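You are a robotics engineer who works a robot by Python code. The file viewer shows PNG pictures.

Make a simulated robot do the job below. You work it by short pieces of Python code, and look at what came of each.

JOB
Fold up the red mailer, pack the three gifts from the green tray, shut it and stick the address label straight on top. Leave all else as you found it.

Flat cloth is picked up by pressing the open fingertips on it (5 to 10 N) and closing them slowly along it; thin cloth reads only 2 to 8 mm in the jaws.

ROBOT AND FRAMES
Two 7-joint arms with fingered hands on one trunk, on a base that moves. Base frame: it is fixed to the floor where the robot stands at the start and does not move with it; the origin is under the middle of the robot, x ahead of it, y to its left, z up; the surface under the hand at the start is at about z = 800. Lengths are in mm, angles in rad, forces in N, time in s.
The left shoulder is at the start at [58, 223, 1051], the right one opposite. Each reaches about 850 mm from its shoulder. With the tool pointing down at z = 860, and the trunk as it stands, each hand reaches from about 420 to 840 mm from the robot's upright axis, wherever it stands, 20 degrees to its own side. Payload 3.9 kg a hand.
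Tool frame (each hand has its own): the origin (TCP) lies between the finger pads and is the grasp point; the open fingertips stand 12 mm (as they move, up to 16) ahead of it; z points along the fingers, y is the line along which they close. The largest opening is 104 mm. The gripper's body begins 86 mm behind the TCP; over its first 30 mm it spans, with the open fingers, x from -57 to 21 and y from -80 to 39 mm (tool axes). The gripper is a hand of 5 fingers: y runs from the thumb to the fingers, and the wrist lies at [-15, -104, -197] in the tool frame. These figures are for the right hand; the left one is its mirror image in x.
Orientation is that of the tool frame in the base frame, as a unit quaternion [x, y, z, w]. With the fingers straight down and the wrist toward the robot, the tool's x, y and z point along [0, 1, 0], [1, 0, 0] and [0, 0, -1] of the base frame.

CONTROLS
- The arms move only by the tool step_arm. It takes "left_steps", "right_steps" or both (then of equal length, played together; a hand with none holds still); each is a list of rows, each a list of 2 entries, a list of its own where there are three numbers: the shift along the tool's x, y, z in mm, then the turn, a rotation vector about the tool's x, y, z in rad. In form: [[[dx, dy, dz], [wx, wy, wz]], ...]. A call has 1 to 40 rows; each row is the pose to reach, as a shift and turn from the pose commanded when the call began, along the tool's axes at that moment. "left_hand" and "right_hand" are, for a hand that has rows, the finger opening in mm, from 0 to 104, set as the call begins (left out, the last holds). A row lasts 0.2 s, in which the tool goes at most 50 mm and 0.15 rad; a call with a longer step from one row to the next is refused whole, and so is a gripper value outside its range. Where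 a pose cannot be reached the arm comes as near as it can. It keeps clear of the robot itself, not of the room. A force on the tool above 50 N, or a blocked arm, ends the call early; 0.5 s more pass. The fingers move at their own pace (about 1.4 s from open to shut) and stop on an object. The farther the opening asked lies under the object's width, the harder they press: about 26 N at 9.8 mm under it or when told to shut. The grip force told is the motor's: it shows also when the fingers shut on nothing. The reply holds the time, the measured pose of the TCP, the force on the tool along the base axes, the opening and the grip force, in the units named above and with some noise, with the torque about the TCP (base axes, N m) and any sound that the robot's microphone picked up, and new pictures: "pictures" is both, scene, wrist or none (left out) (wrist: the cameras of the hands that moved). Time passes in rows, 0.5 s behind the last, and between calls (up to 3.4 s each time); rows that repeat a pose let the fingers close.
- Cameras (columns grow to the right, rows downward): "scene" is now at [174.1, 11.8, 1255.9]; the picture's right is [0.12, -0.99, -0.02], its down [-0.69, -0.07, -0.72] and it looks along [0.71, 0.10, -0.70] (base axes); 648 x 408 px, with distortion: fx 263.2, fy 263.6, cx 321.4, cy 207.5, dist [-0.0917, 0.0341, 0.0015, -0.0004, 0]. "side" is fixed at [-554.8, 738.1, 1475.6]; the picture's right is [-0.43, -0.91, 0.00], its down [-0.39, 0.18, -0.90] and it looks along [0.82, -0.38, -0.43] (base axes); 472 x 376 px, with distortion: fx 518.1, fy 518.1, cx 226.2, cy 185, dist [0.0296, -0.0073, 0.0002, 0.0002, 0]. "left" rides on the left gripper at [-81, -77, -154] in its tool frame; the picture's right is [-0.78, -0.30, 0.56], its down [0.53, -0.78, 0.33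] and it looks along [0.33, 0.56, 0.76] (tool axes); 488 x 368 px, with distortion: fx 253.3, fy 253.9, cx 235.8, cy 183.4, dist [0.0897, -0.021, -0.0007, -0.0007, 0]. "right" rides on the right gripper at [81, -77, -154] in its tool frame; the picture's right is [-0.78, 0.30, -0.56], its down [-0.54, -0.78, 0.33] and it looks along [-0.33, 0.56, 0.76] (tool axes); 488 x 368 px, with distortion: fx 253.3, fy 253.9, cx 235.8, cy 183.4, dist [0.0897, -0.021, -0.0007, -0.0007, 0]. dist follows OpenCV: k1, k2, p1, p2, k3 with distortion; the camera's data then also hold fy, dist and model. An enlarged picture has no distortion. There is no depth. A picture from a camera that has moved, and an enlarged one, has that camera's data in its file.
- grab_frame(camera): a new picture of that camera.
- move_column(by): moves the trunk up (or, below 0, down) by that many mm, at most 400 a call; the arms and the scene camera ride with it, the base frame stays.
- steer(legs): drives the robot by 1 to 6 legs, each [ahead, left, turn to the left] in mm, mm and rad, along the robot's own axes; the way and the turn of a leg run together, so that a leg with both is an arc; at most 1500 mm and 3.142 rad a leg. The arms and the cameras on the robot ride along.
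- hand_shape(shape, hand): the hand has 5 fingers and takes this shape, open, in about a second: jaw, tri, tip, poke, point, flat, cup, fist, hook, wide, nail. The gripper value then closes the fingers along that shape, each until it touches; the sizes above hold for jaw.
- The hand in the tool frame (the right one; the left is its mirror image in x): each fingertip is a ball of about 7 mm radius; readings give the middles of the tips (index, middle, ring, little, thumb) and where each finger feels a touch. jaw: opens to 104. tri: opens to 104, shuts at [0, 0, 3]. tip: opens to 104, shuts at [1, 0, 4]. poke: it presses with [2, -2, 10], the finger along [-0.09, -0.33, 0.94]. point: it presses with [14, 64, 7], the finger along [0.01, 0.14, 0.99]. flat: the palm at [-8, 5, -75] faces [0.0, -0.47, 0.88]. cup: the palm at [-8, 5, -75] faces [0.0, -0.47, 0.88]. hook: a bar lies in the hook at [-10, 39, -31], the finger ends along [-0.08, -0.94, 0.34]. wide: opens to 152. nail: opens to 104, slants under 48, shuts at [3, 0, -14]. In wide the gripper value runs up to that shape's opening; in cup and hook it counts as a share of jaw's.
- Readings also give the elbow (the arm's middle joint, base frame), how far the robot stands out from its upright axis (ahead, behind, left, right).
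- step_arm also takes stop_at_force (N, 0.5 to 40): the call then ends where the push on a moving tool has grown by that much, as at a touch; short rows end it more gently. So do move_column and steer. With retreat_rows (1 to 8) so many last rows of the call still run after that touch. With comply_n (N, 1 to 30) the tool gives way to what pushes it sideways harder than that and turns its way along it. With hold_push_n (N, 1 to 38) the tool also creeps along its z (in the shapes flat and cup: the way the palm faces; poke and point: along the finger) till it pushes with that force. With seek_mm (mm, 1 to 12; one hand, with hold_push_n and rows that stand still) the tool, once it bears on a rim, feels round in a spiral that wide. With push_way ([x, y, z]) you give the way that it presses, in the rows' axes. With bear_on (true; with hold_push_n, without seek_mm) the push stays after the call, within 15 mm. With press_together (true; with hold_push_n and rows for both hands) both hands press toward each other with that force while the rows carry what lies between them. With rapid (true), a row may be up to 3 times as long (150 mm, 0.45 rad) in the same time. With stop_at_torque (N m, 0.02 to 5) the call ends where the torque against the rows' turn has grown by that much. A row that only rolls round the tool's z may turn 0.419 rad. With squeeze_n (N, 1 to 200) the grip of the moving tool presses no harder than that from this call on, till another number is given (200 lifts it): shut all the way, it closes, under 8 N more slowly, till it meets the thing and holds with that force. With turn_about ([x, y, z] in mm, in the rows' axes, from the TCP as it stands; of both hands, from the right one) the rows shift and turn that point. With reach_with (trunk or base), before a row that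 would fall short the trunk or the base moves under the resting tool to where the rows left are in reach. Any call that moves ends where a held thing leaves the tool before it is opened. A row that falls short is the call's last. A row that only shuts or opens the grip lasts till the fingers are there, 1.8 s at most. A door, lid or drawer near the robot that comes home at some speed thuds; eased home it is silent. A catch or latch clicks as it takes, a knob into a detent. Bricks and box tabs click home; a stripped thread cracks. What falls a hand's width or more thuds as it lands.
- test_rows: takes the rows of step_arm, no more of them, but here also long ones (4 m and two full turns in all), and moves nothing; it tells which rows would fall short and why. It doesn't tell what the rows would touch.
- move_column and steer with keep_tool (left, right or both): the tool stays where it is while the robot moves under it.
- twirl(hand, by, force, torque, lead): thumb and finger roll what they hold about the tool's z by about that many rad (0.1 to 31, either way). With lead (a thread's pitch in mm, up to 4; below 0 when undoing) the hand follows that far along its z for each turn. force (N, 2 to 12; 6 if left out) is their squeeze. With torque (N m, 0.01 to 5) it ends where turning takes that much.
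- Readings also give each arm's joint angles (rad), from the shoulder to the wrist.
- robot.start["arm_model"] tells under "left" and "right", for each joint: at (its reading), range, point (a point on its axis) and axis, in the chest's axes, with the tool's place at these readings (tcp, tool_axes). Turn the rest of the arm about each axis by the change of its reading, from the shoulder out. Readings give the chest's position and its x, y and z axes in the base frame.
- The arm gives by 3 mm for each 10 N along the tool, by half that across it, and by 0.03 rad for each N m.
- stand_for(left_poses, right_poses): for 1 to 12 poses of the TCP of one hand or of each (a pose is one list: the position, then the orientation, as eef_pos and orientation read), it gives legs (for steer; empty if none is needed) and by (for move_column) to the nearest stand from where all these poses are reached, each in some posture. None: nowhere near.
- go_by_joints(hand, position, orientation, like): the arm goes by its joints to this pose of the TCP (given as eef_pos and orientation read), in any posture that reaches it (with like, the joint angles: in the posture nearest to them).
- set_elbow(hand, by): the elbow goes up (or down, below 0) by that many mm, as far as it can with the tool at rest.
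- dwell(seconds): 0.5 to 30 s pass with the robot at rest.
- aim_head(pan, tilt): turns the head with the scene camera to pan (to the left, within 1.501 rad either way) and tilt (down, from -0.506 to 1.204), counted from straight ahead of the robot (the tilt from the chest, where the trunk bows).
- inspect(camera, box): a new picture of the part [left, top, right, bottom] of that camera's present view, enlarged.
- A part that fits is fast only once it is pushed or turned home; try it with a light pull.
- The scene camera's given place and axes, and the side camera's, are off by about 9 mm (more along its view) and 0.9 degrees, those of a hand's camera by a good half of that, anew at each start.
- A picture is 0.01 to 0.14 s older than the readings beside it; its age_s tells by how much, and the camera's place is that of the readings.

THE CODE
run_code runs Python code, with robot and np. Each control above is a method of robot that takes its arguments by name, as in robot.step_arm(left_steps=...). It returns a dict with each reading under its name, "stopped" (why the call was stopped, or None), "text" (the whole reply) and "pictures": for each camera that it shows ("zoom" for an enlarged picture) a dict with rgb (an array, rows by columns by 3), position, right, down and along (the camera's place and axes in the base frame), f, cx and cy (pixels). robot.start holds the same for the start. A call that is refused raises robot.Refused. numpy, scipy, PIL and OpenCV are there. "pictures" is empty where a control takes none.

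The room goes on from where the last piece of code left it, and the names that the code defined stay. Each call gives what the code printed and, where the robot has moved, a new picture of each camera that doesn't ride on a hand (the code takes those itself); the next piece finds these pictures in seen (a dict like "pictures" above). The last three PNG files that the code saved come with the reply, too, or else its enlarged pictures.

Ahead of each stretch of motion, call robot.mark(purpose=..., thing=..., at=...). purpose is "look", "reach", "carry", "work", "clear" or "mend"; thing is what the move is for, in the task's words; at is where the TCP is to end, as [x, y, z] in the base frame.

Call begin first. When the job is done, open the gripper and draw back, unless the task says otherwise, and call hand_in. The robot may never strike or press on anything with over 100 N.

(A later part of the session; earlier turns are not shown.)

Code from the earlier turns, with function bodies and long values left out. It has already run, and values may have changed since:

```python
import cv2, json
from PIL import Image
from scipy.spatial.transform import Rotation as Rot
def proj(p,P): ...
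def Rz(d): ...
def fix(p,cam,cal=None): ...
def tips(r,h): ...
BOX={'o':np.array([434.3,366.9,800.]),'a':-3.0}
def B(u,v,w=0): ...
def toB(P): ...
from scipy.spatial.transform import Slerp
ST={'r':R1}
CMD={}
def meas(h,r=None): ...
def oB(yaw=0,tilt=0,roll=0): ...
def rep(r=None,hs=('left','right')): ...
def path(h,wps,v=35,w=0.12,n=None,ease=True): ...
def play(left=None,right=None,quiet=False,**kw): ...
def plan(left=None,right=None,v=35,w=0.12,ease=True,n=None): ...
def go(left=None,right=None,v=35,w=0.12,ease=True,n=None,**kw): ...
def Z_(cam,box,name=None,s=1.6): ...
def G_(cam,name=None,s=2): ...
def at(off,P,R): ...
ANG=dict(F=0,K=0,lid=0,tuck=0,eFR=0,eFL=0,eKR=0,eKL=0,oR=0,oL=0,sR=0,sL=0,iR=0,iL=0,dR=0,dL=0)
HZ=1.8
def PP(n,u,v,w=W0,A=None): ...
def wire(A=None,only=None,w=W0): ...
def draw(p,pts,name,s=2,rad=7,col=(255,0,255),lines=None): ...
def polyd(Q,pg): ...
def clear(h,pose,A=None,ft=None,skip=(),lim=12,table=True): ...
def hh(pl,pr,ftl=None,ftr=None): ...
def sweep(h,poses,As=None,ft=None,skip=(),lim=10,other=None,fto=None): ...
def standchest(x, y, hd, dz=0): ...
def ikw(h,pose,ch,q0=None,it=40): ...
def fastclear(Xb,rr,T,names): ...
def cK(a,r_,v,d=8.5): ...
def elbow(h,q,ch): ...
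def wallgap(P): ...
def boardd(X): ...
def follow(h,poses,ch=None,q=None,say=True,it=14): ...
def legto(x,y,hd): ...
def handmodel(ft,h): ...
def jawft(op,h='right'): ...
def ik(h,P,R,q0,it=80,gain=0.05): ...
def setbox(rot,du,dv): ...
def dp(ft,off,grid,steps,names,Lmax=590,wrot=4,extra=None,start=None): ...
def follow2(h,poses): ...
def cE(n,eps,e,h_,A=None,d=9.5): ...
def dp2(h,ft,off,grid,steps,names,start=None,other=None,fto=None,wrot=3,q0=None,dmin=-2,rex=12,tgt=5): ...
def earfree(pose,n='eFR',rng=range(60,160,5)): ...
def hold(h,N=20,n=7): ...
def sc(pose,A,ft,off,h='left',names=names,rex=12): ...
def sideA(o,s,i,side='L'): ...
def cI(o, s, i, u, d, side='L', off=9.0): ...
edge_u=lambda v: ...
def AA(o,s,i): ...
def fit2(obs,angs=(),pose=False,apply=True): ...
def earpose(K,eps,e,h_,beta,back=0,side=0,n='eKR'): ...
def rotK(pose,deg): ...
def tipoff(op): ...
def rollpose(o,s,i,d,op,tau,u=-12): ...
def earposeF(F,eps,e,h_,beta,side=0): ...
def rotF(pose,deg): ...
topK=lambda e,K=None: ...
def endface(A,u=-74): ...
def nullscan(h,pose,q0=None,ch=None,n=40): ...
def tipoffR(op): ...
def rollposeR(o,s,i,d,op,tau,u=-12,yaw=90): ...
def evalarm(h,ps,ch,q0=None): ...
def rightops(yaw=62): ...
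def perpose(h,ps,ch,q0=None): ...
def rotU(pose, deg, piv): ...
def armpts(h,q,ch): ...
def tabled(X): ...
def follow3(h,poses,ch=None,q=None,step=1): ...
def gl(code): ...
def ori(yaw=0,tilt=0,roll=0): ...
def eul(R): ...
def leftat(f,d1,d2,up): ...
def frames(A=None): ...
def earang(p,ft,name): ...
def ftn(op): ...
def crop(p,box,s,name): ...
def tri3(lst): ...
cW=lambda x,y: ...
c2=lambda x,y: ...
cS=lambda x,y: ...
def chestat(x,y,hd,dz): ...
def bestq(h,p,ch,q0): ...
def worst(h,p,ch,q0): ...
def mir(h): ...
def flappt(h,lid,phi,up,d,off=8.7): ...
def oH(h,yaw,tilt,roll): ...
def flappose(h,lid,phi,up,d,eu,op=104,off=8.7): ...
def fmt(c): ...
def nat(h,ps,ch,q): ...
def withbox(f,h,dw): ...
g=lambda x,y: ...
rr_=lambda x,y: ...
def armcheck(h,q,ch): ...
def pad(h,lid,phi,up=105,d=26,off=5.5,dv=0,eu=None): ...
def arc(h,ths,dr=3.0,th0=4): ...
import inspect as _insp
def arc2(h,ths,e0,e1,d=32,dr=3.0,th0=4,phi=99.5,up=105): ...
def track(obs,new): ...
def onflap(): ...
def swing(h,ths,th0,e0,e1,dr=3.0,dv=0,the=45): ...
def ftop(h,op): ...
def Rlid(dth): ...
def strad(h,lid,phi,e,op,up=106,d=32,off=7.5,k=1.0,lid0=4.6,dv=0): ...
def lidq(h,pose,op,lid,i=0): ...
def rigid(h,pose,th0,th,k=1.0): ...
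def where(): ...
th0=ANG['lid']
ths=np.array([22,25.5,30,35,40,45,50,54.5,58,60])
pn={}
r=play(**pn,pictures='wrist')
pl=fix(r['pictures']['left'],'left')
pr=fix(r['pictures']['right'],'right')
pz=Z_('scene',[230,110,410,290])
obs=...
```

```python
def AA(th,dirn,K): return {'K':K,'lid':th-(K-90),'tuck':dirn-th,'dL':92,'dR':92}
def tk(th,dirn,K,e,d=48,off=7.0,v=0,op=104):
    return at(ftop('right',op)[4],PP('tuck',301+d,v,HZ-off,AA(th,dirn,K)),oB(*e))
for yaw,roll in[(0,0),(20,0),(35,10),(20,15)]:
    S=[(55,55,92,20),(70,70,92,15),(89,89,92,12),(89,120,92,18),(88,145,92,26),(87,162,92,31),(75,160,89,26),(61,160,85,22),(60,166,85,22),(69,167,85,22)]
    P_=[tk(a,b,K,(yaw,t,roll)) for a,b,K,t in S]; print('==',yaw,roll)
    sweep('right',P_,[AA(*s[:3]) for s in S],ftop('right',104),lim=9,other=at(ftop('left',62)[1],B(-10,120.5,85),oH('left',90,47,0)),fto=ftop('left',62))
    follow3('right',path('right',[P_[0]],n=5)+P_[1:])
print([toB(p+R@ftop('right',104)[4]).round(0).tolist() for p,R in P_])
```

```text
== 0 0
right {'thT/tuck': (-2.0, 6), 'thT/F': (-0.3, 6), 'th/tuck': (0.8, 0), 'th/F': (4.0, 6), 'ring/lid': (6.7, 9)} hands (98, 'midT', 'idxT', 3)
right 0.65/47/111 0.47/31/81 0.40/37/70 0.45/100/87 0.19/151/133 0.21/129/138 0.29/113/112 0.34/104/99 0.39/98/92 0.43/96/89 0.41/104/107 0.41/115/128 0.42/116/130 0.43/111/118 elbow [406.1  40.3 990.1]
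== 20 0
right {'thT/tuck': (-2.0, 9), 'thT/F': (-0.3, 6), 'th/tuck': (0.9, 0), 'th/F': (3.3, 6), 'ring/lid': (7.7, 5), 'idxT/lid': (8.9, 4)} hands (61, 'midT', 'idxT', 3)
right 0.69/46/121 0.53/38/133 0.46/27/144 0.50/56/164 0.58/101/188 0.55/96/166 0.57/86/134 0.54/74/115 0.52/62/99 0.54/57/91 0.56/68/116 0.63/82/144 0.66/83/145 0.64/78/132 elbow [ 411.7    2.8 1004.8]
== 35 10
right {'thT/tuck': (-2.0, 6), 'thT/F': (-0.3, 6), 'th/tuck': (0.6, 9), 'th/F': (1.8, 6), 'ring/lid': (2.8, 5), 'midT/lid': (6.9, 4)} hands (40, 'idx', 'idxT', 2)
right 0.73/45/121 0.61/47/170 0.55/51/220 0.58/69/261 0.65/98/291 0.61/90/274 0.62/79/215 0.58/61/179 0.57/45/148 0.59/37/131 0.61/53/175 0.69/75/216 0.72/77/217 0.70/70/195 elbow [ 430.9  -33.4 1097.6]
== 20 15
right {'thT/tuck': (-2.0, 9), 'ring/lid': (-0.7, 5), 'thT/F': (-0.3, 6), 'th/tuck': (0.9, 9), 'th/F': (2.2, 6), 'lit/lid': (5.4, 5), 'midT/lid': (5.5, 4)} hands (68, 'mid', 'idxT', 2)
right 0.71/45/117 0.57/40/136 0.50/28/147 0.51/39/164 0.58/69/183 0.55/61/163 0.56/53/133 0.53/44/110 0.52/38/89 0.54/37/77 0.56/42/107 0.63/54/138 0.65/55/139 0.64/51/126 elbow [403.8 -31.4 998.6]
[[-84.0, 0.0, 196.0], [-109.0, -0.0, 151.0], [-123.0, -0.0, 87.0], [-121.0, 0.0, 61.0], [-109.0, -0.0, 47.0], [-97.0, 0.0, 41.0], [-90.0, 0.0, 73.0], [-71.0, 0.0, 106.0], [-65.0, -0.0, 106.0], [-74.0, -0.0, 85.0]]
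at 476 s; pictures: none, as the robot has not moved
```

```python
EL=(90,47,0); fL=ftop('left',62); RL=oH('left',*EL)
def dB(u,v,w): return Rz(BOX['a'])@np.array([u,v,w],float)
Pl,Rl=CMD['left']; Pr,Rr=CMD['right']
sl=Slerp([0,1],Rot.from_matrix([Rl,RL])); RT=oB(18,20,0); sr=Slerp([0,1],Rot.from_matrix([Rr,RT]))
L1=[(Pl+dB(5,14,14),Rl),(Pl+dB(12,44,20),sl(0.3).as_matrix())]
R1=[(Pr+dB(5,-14,16),Rr),(Pr+dB(10,-48,45),sr(0.15).as_matrix())]
L2=[at(fL[1],B(-10,124,125),sl(0.8).as_matrix()),at(fL[1],B(-10,120.5,93),RL)]
R2=[(B(-25,-140,225),sr(0.5).as_matrix()),(B(-22,-60,262),sr(0.85).as_matrix()),tk(48,48,90,(18,20,0),off=20)]
p1=plan(L1,R1,v=18,w=0.08); sv=dict(CMD); CMD['left']=p1['left'][-1]; CMD['right']=p1['right'][-1]
p2=plan(L2,R2,v=32,w=0.11); CMD.update(sv); print(len(p1['left']),len(p2['left']))
n=len(p1['left'])
for h,op in(('left',62),('right',60)):
    sweep(h,p1[h],[AA(t,t,92) for t in np.minimum(61.7,np.maximum(50,np.linspace(60,40,n)))],ftop(h,op),lim=8)
for th in(48,60):
    sweep('left',p2['left'],[AA(th,th,90)]*len(p2['left']),fL,lim=8)
    sweep('right',p2['right'],[AA(th,th,90)]*len(p2['left']),ftop('right',104),lim=14,other=p2['left'],fto=fL)
for h in p1: follow3(h,p1[h]+p2[h],step=2)
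```

```text
5 12
left {'idxT/lid': (0.1, 2), 'idx/lid': (2.5, 2), 'idxT/dL': (2.7, 2), 'idx/dL': (4.3, 2), 'idx/tuck': (7.5, 2)} hands 
right {'thT/dR': (2.2, 0), 'th/dR': (6.8, 0)} hands 
left {'idxT/dL': (2.9, 0), 'midT/dL': (2.9, 11), 'mid/dL': (3.7, 11), 'idxT/lid': (4.1, 0), 'idx/dL': (4.4, 1), 'ringT/dL': (4.7, 11), 'ring/dL': (5.5, 11), 'idx/lid': (5.7, 1), 'idxT/sL': (6.9, 11), 'midT/sL': (7.2, 11)} hands 
right {'thT/tuck': (8.3, 7), 'th/tuck': (10.1, 7)} hands (153, 'ring', 'idxT', 11)
left {'midT/dL': (2.3, 11), 'mid/dL': (3.0, 11), 'idxT/dL': (3.2, 11), 'idx/dL': (3.8, 11), 'ringT/dL': (4.2, 11), 'ring/dL': (5.0, 11), 'idxT/lid': (5.3, 6), 'idx/lid': (6.2, 6), 'midT/lid': (6.5, 7), 'mid/lid': (6.8, 8), 'idxT/sL': (6.9, 11), 'midT/sL': (7.2, 11), 'ring/lid': (8.0, 11)} hands 
right {} hands (153, 'ring', 'idxT', 11)
left 0.86/69/86 0.93/61/104 1.04/58/116 1.09/59/116 1.08/62/114 0.98/67/108 0.88/62/99 0.78/58/88 0.69/55/76 elbow [ 163.2  716.1 1034.2]
right 0.87/35/91 0.81/37/120 0.74/41/147 0.61/63/189 0.50/94/237 0.42/116/289 0.46/115/304 0.57/133/306 0.71/162/306 elbow [ 427.6   11.  1217.1]
at 476 s; pictures: none, as the robot has not moved
```

```python
L1=[(Pl+dB(5,16,16),Rl),(Pl+dB(12,49,22),sl(0.3).as_matrix())]
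L2=[at(fL[1],B(-10,128,122),sl(0.8).as_matrix()),at(fL[1],B(-10,121.5,93),RL)]
R2=[(B(-20,-145,235),sr(0.5).as_matrix()),(B(-10,-65,275),sr(0.85).as_matrix()),tk(44,44,90,(18,20,0),off=22)]
robot.mark(purpose='clear',thing='lid corners',at=R1[-1][0].tolist())
r=go(L1,R1,v=18,w=0.08,left_hand=62,right_hand=55)
robot.mark(purpose='reach',thing='tuck flap and the left wall of the mailer',at=R2[-1][0].tolist())
r=go(L2,R2,v=32,w=0.11,right_hand=104,pictures='wrist')
pl=fix(r['pictures']['left'],'left'); pr=fix(r['pictures']['right'],'right')
ANG.update(lid=50,dL=92,dR=92)
a=draw(pl,list(tips(ST['r'],'left')),'a.png',s=3,lines=wire(None,['lid','dL','sL','oL','F','tuck']))
b=draw(pr,list(tips(ST['r'],'right')),'b.png',s=3,lines=wire(None,['lid','dL','dR','F','tuck']))
pz=Z_('scene',[230,110,410,290]); draw(pz,list(tips(ST['r'],'left')[[0,4]])+list(tips(ST['r'],'right')[[0,4]]),'c.png',s=2.2,lines=wire(None,['lid','tuck','dL','dR','F','K','oL','oR']))
```

```text
left tcpB [-17.  154.4 143.2] F [-0.3 -0.  -0.6] w 62.1 g 0.0 elbB [-358.2  478.9  241.6] marg 1.04
right tcpB [ -19.  -145.8  169.1] F [-0.5 -1.1  0. ] w 54.8 g 0.1 elbB [-384.4 -508.3  243. ] marg 0.72
  > left joints allow a turn about the tool's z of: [4.538, -3.665]
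  > right joints allow a turn about the tool's z of: [2.443, -4.538]
left tcpB [-20.1 152.   69.8] F [0.  0.5 0.1] w 61.3 g 0.1 elbB [-288.2  416.8  235.6] marg 0.70
right tcpB [  6.7  18.2 257.8] F [-0.1  1.2  0.7] w 101.1 g 0.0 elbB [-239.7 -336.8  428.5] marg 0.75
  > left_touch: [[-7.4, 39.2, 12.3], -, -, -, -]
  > left joints allow a turn about the tool's z of: [0.873, -1.745]
  > right joints allow a turn about the tool's z of: [2.443, -2.618]
at 480 s; pictures: scene, side, a.png, b.png, c.png
```

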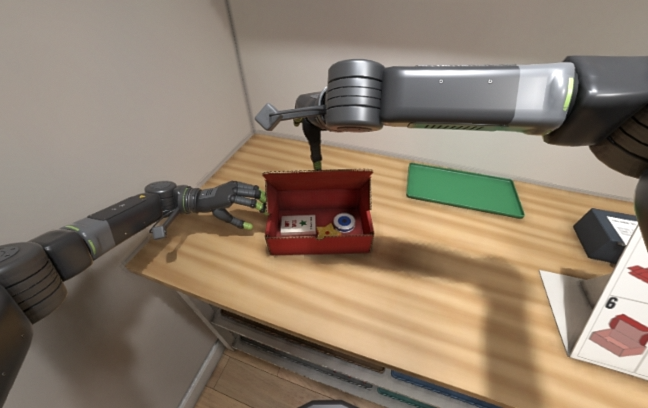

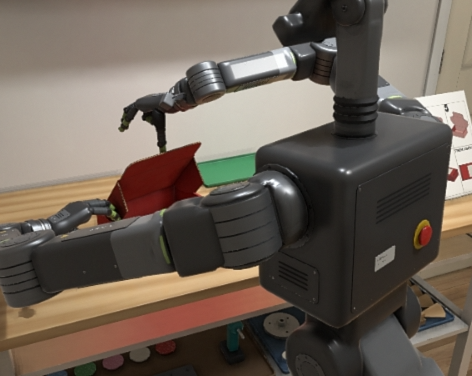

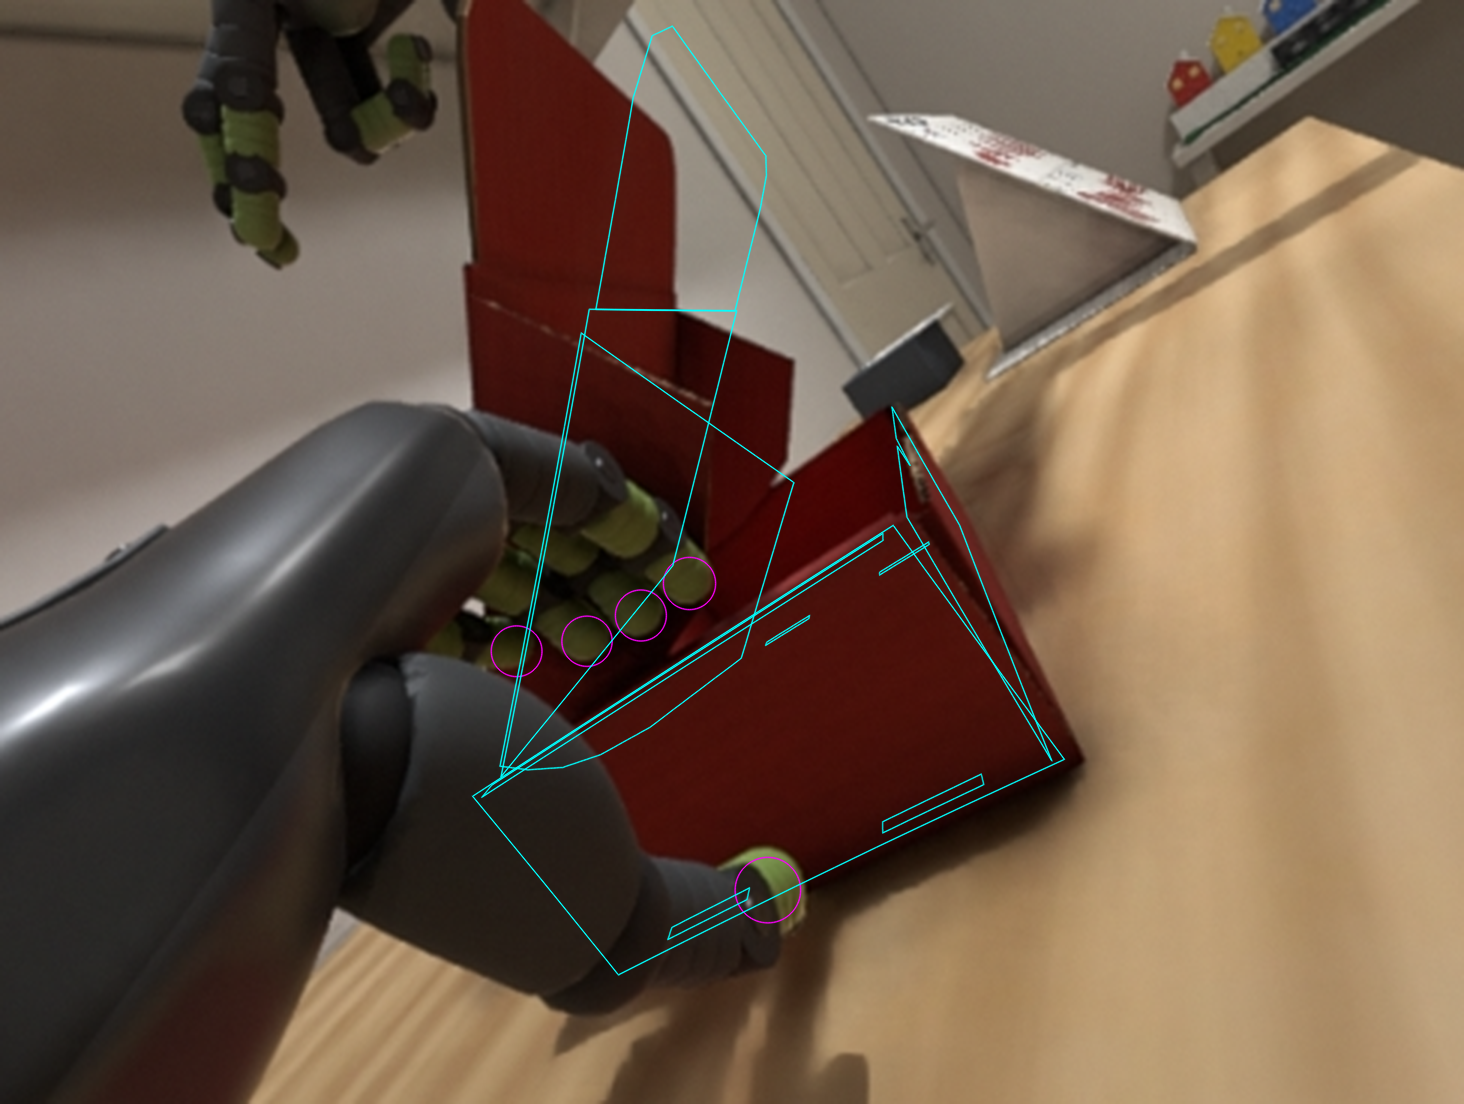

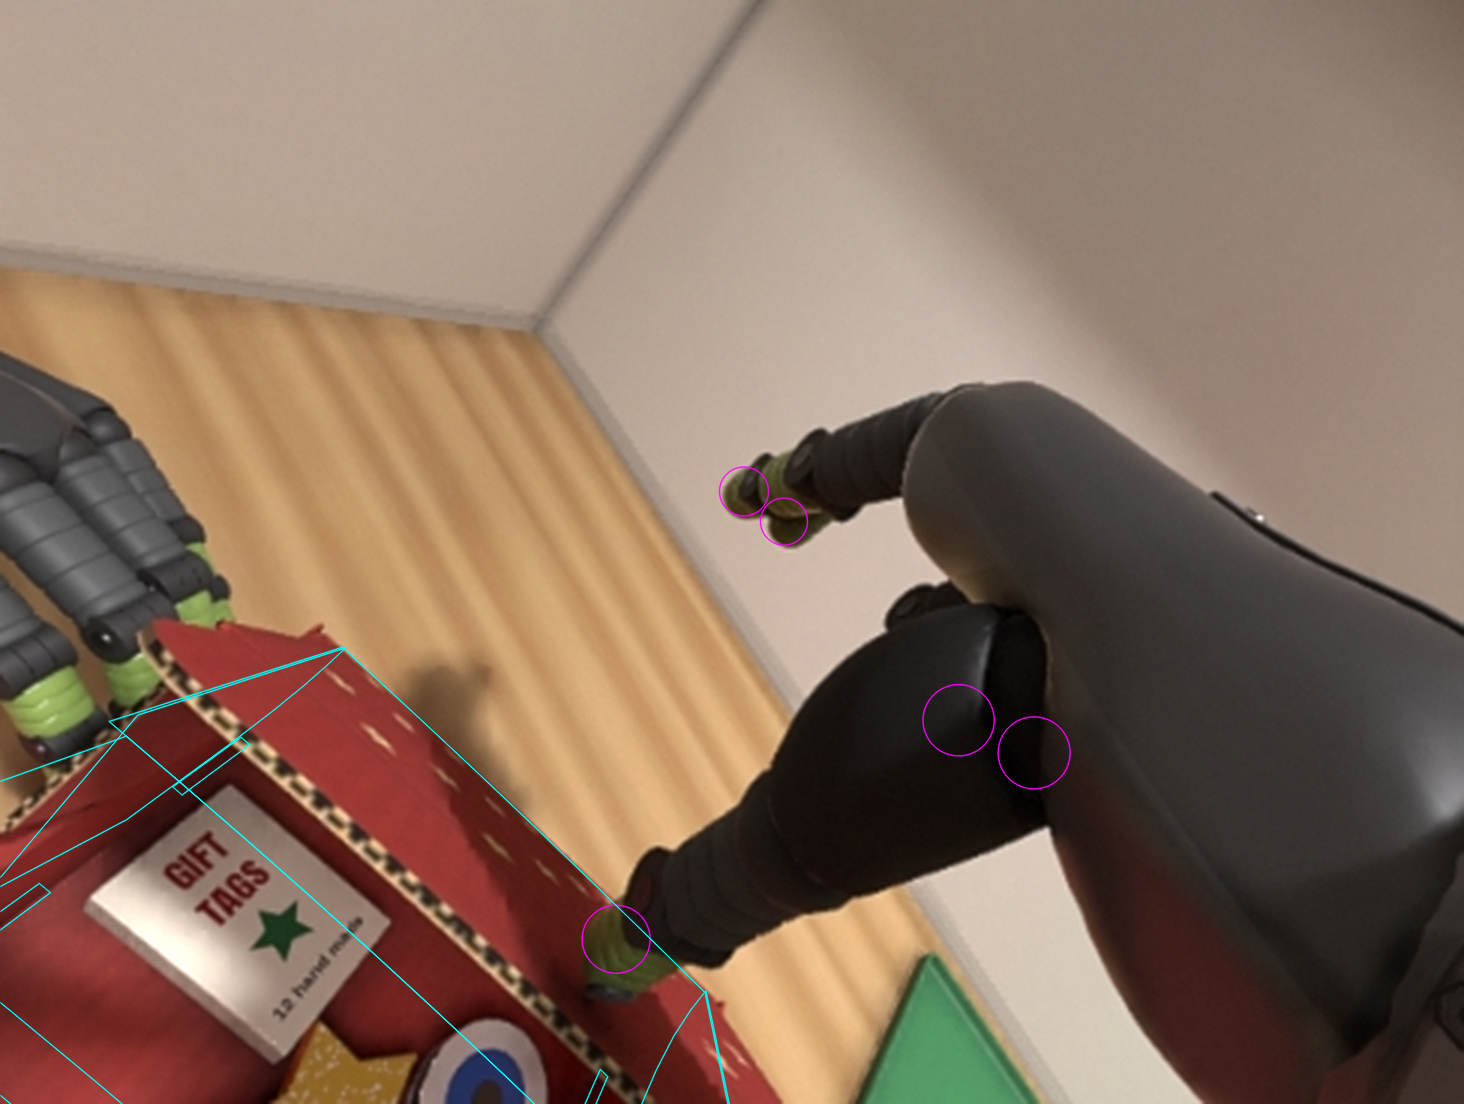

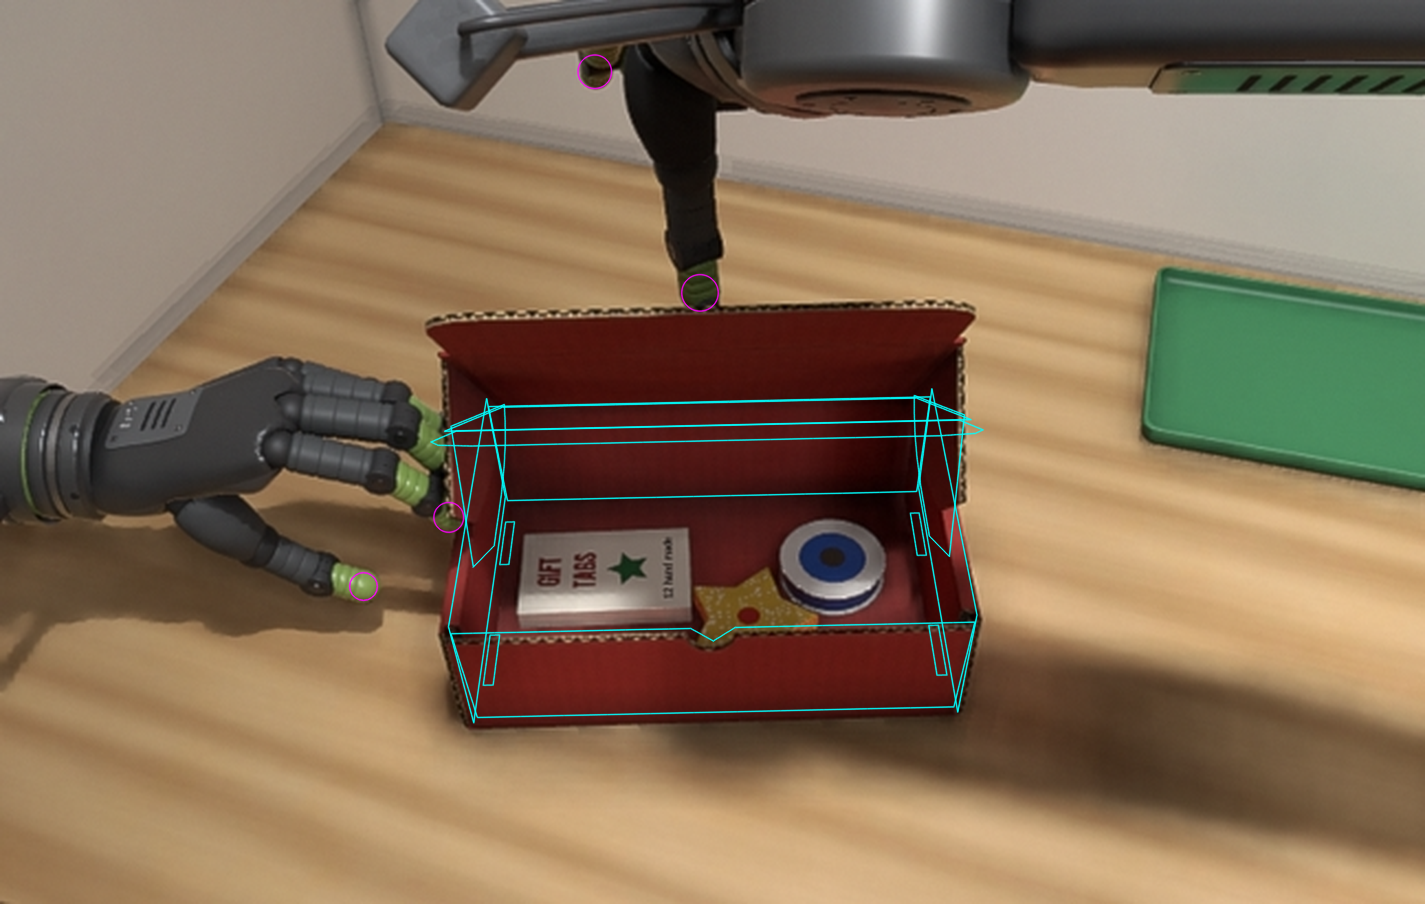

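```python
ANG.update(lid=40,K=88)
obs=[(pl,(467,265),3,'lid',(301,110.7,1.8)),(pl,(676,296),3,'lid',(301,-110.7)),(pl,(794,360),3,'dR',(272,-176,1.8)),(pl,(710,405),3,'dL',(272,176,1.8)),(pl,(1084,762),3,'base',(-79,122.5,0)),
(pz,(712,648),2.2,'F',(-141,0,1.8)),(pz,(472,728),2.2,'base',(-79,122,1)),(pz,(962,715),2.2,'base',(-79,-122,1)),(pz,(700,310),2.2,'tuck',(370,0,1.8)),(pz,(440,354),2.2,'lid',(301,110.7,1.8)),(pz,(967,342),2.2,'lid',(301,-110.7,1.8))]
fit2(obs,('lid','dL','dR','K'),True)
print(toB(tips(ST['r'],'left')),toB(tips(ST['r'],'right')))
t=toB(tips(ST['r'],'right'))[4]; T_=frames()['tuck']; q=(t-T_[:3,3])@T_[:3,:3]; print('thumb on tuck',q[0]-301,q[1],HZ-q[2])
print(ST['r']['left_fingertips'],ST['r']['right_fingertips'])
```

```text
box [554.  404.7 800. ] 17.33 {'lid': 35.9, 'dL': 85.5, 'dR': 91.9, 'K': 93.5} res [2.7 1.1 1.  0.2 0.3 1.  2.5 0.2 1.  0.6 1.2]
[[-23.2 122.9  94.7]
 [ -6.2 123.2  95.1]
 [ 10.6 125.2  98. ]
 [ 25.3 132.3 107.6]
 [-16.7 175.7  39.5]] [[ 57.6  42.4 275.2]
 [ 65.3  27.2 273.7]
 [ -8.2 -13.8 307.4]
 [ -7.6 -27.1 313.6]
 [-43.7   1.2 236. ]]
thumb on tuck 47.053633838399605 1.200495922830989 11.780400243549153
[[-6.3, 37.8, 4.1], [10.7, 37.8, 3.5], [27.5, 38.5, -0.1], [42.1, 40.7, -12.0], [-0.1, -38.6, 2.9]] [[9.2, 56.8, 2.0], [-7.6, 58.9, 4.4], [-24.7, -7.2, -55.3], [-37.6, -8.3, -62.3], [0.2, -59.1, 1.8]]
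at 480 s; pictures: none, as the robot has not moved
```

```python
P,R=CMD['left']
robot.mark(purpose='work',thing='hold the mailer by its left wall',at=(P+dB(0,-1,-11)).tolist())
r=play(left=[(P+dB(0,-0.5,-4),R),(P+dB(0,-1,-8),R)]+[(P+dB(0,-1,-8),R)]*5,hold_push_n=8,push_way=(R.T@[0,0,-1]).tolist(),bear_on=True,pictures='wrist')
print(toB(tips(r,'left')),r['left_fingertips'])
pl=fix(r['pictures']['left'],'left')
a=draw(pl,list(tips(ST['r'],'left')),'a.png',s=3,lines=wire(None,['lid','dL','sL','oL','F','tuck']))
pz=Z_('scene',[240,160,320,250]); draw(pz,[],'c.png',s=2.2);
```

```text
left tcpB [-16.6 152.6  57.4] F [-0.6  1.5  9.4] w 63.3 g 0.0 elbB [-283.5  409.8  225.2] marg 0.67
  > left_touch: [[-6.0, 36.4, 9.1], [12.8, 38.7, 12.2], -, -, -]
  > right_touch: [-, -, -, -, [3.4, -66.9, 6.6]]
  > left joints allow a turn about the tool's z of: [0.698, -1.92]
[[-23.2 123.7  84.3]
 [ -5.7 123.6  84.8]
 [ 10.6 126.7  86.2]
 [ 25.2 134.   95.9]
 [-16.5 176.2  26.8]] [[-6.3, 39.3, 3.5], [11.2, 39.7, 3.2], [27.5, 38.5, -0.1], [42.1, 40.7, -12.0], [-0.1, -38.6, 2.9]]
at 482 s; pictures: scene, side, a.png, c.png
```

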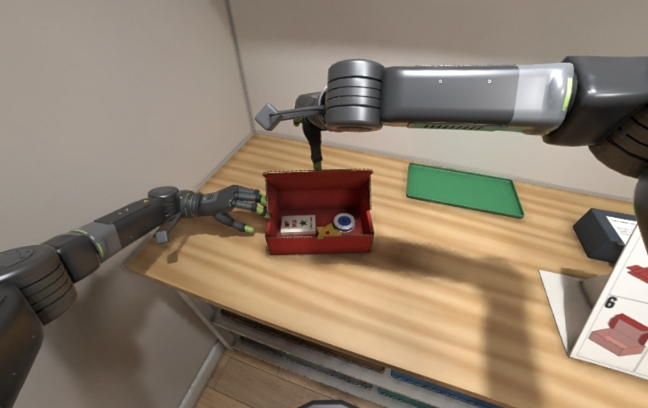

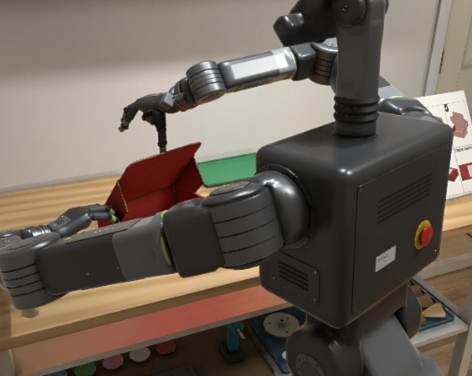

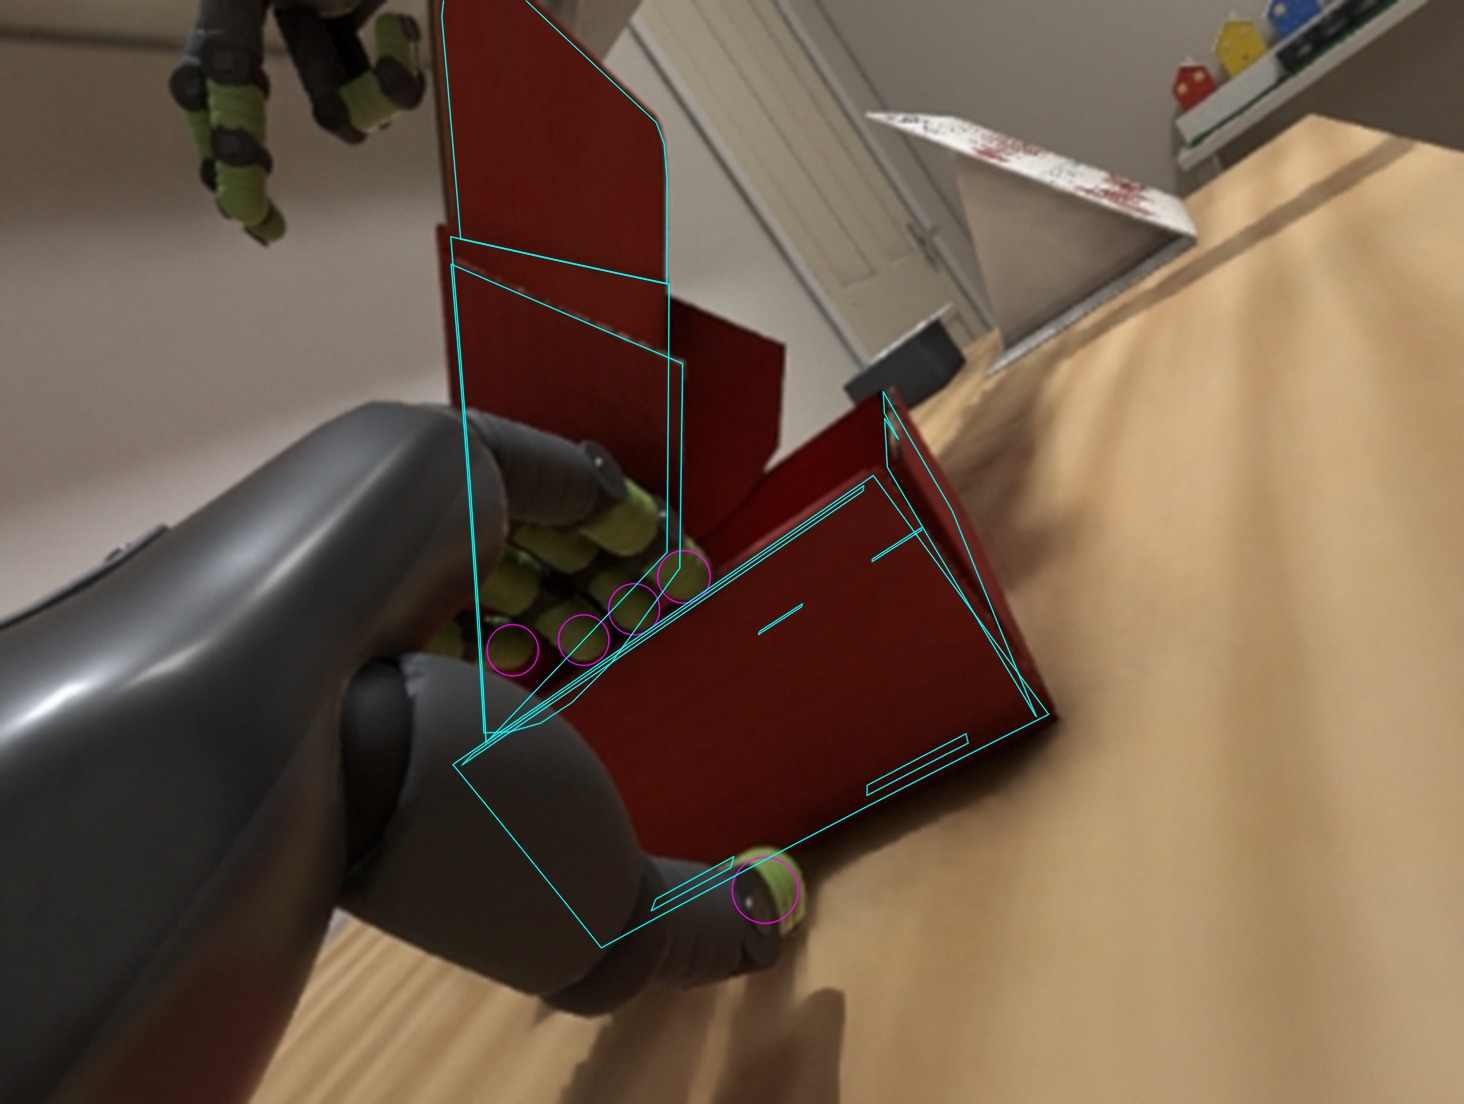

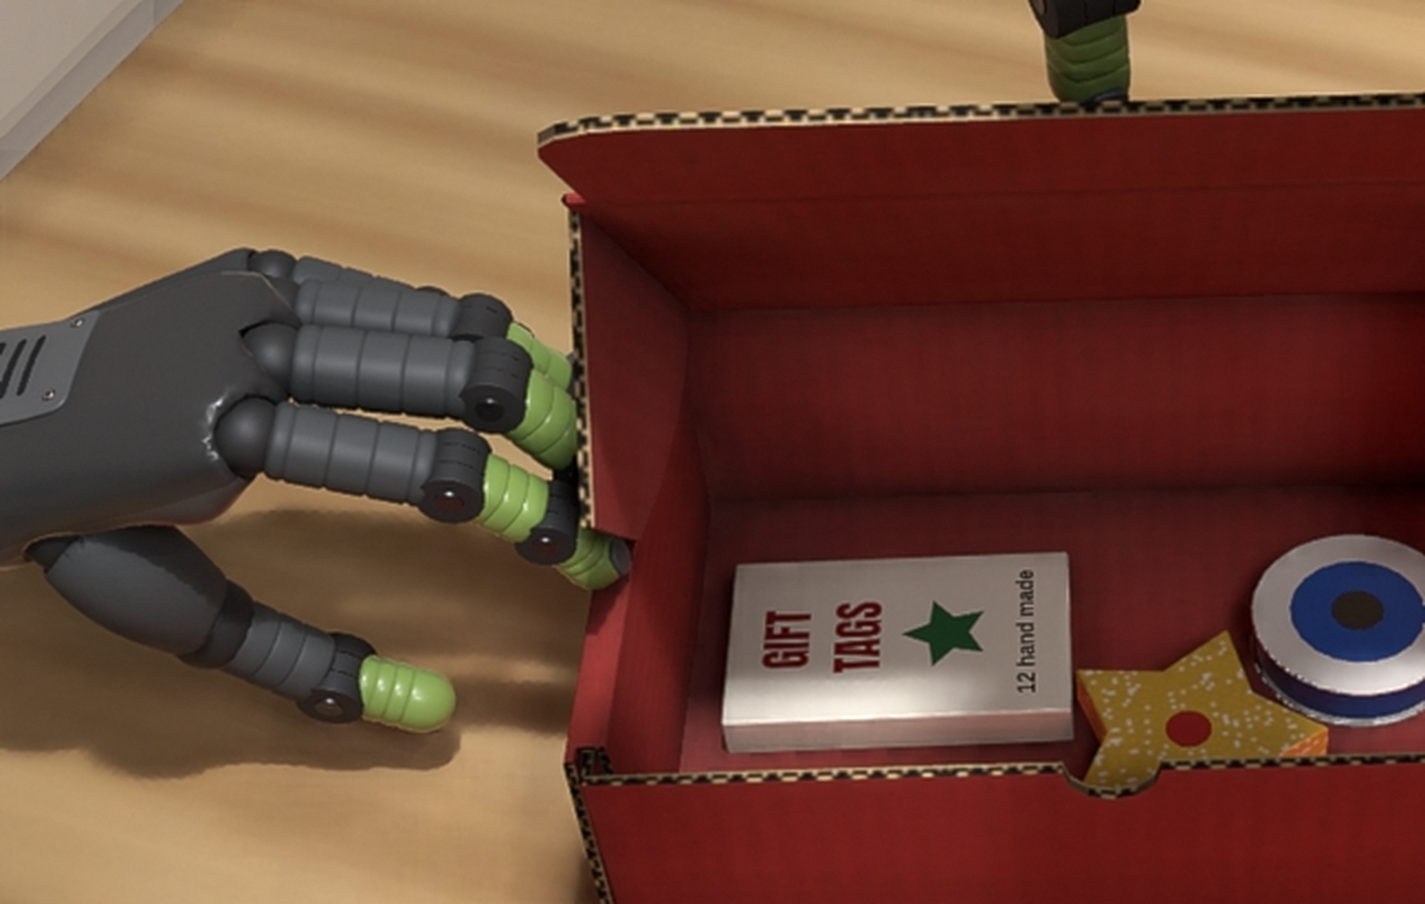

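```python
tl=tips(ST['r'],'left'); Pm,Rm=meas('left')
nails=[Pm+Rm@np.array([-6.3,38.7,12.5]),Pm+Rm@np.array([12.8,38.7,12.2])]
L=[[B(-74,113,78.8),B(74,113,78.8)],[B(-74,122.5,78.8),B(74,122.5,78.8)]]
im=draw(pz,[tl[0],tl[4]],None,s=4.4,rad=6.3,lines=L)
for X in nails:
    uv=(proj(pz,X)[0]+0.5)*4.4; cv2.circle(im,(int(uv[0]),int(uv[1])),4,(255,255,0),-1)
Image.fromarray(im[800:1750,600:1700]).save('a.png'); print(toB(np.array(nails)),toB(pz['position']))
```

```text
[[-23.2 117.4  77.8]
 [ -4.1 117.5  78.1]] [-447.3   -0.4  535.5]
at 482 s; pictures: a.png
```

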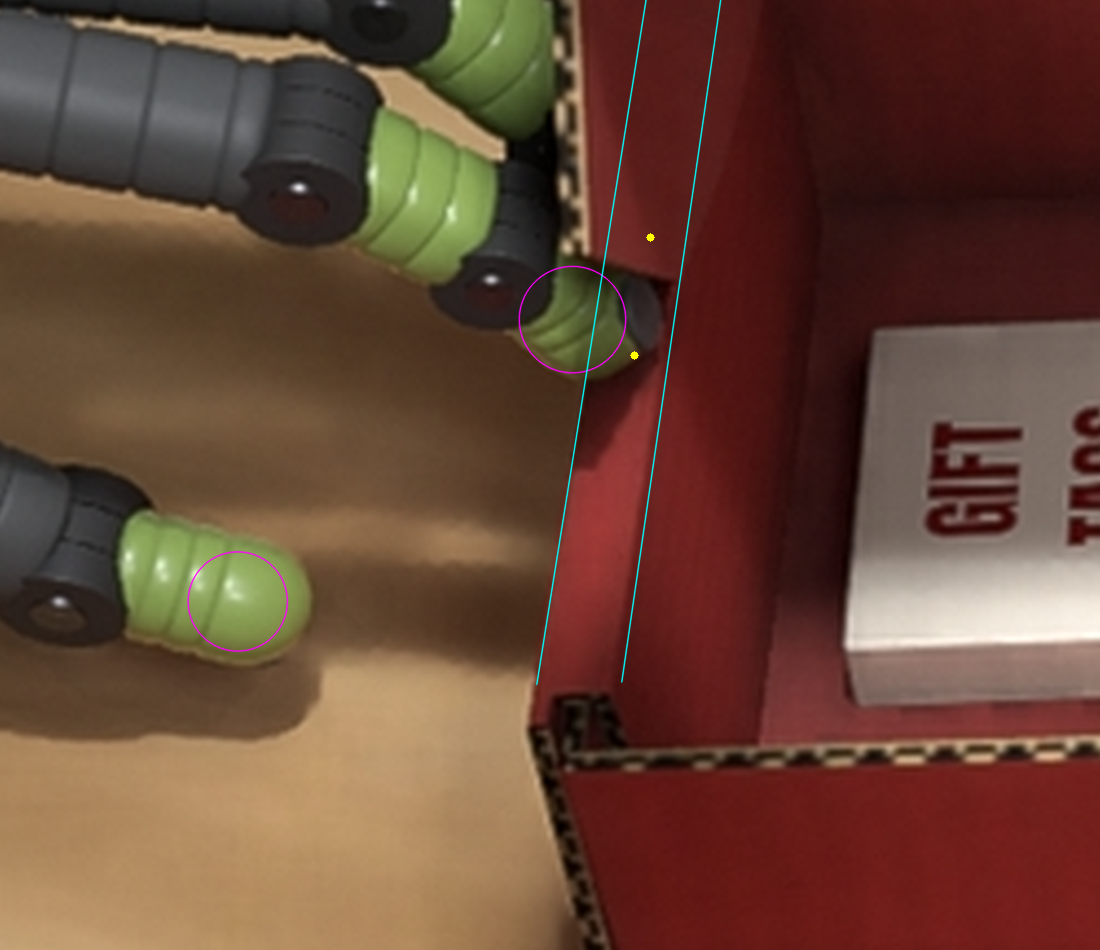

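```python
S=[(42,20),(47,20),(53,19),(59,18),(65,17),(71,15),(77,14),(82,13),(86,12),(88,12)]
P_=[tk(a,a,93,(18,t,0),d=48,off=9.5) for a,t in S]
sweep('right',P_,[AA(a,a,93) for a,t in S],ftop('right',104),lim=9,other=meas('left'),fto=np.array(ST['r']['left_fingertips'])); follow3('right',P_)
robot.mark(purpose='work',thing='lid and tuck flap',at=P_[-1][0].tolist())
r=play(right=P_,pictures='both'); rep(r,['left'])
pr=fix(r['pictures']['right'],'right'); pl=G_('left')
ANG.update(AA(88,88,93))
a=draw(pl,list(tips(ST['r'],'right')[[4]]),'a.png',s=3,lines=wire(None,['lid','dL','F','tuck']))
b=draw(pr,list(tips(ST['r'],'right')),'b.png',s=3,lines=wire(None,['lid','F','tuck']))
pz=Z_('scene',[230,130,410,300]); draw(pz,list(tips(ST['r'],'right')[[0,4]]),'c.png',s=2.2,lines=wire(None,['lid','tuck','F','K']))
print(r['right_fingertips'])
```

```text
right {'thT/tuck': (0.5, 9), 'th/tuck': (2.1, 0)} hands (68, 'idx', 'idxT', 9)
right 0.72/169/308 0.67/164/307 0.62/160/306 0.58/155/304 0.55/149/293 0.54/146/278 0.54/140/260 0.54/137/245 0.55/134/233 0.55/132/226 elbow [ 438.3   22.  1161.7]
right tcpB [-70.1  19.6 108.7] F [0.3 0.1 0.9] w 93.2 g 0.0 elbB [-224.2 -331.6  365.3] marg 0.55
  > left_touch: [[-6.9, 34.6, 8.6], [12.3, 37.0, 12.0], -, -, -]
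  > right_touch: [-, -, -, -, [-4.1, -61.9, 8.4]]
  > right joints allow a turn about the tool's z of: [1.92, -0.873]
left tcpB [-16.8 150.6  58.4] F [ 0.1 -0.   8. ] w 61.6 g 0.1 elbB [-279.   410.8  225.9] marg 0.68
  > left_touch: [[-6.9, 34.6, 8.6], [12.3, 37.0, 12.0], -, -, -]
  > right_touch: [-, -, -, -, [-4.1, -61.9, 8.4]]
  > right joints allow a turn about the tool's z of: [1.92, -0.873]
[[9.2, 56.8, 2.0], [-7.6, 58.9, 4.4], [-24.7, -7.2, -55.3], [-37.6, -8.3, -62.3], [1.2, -55.8, 1.2]]
at 487 s; pictures: scene, side, a.png, b.png, c.png
```

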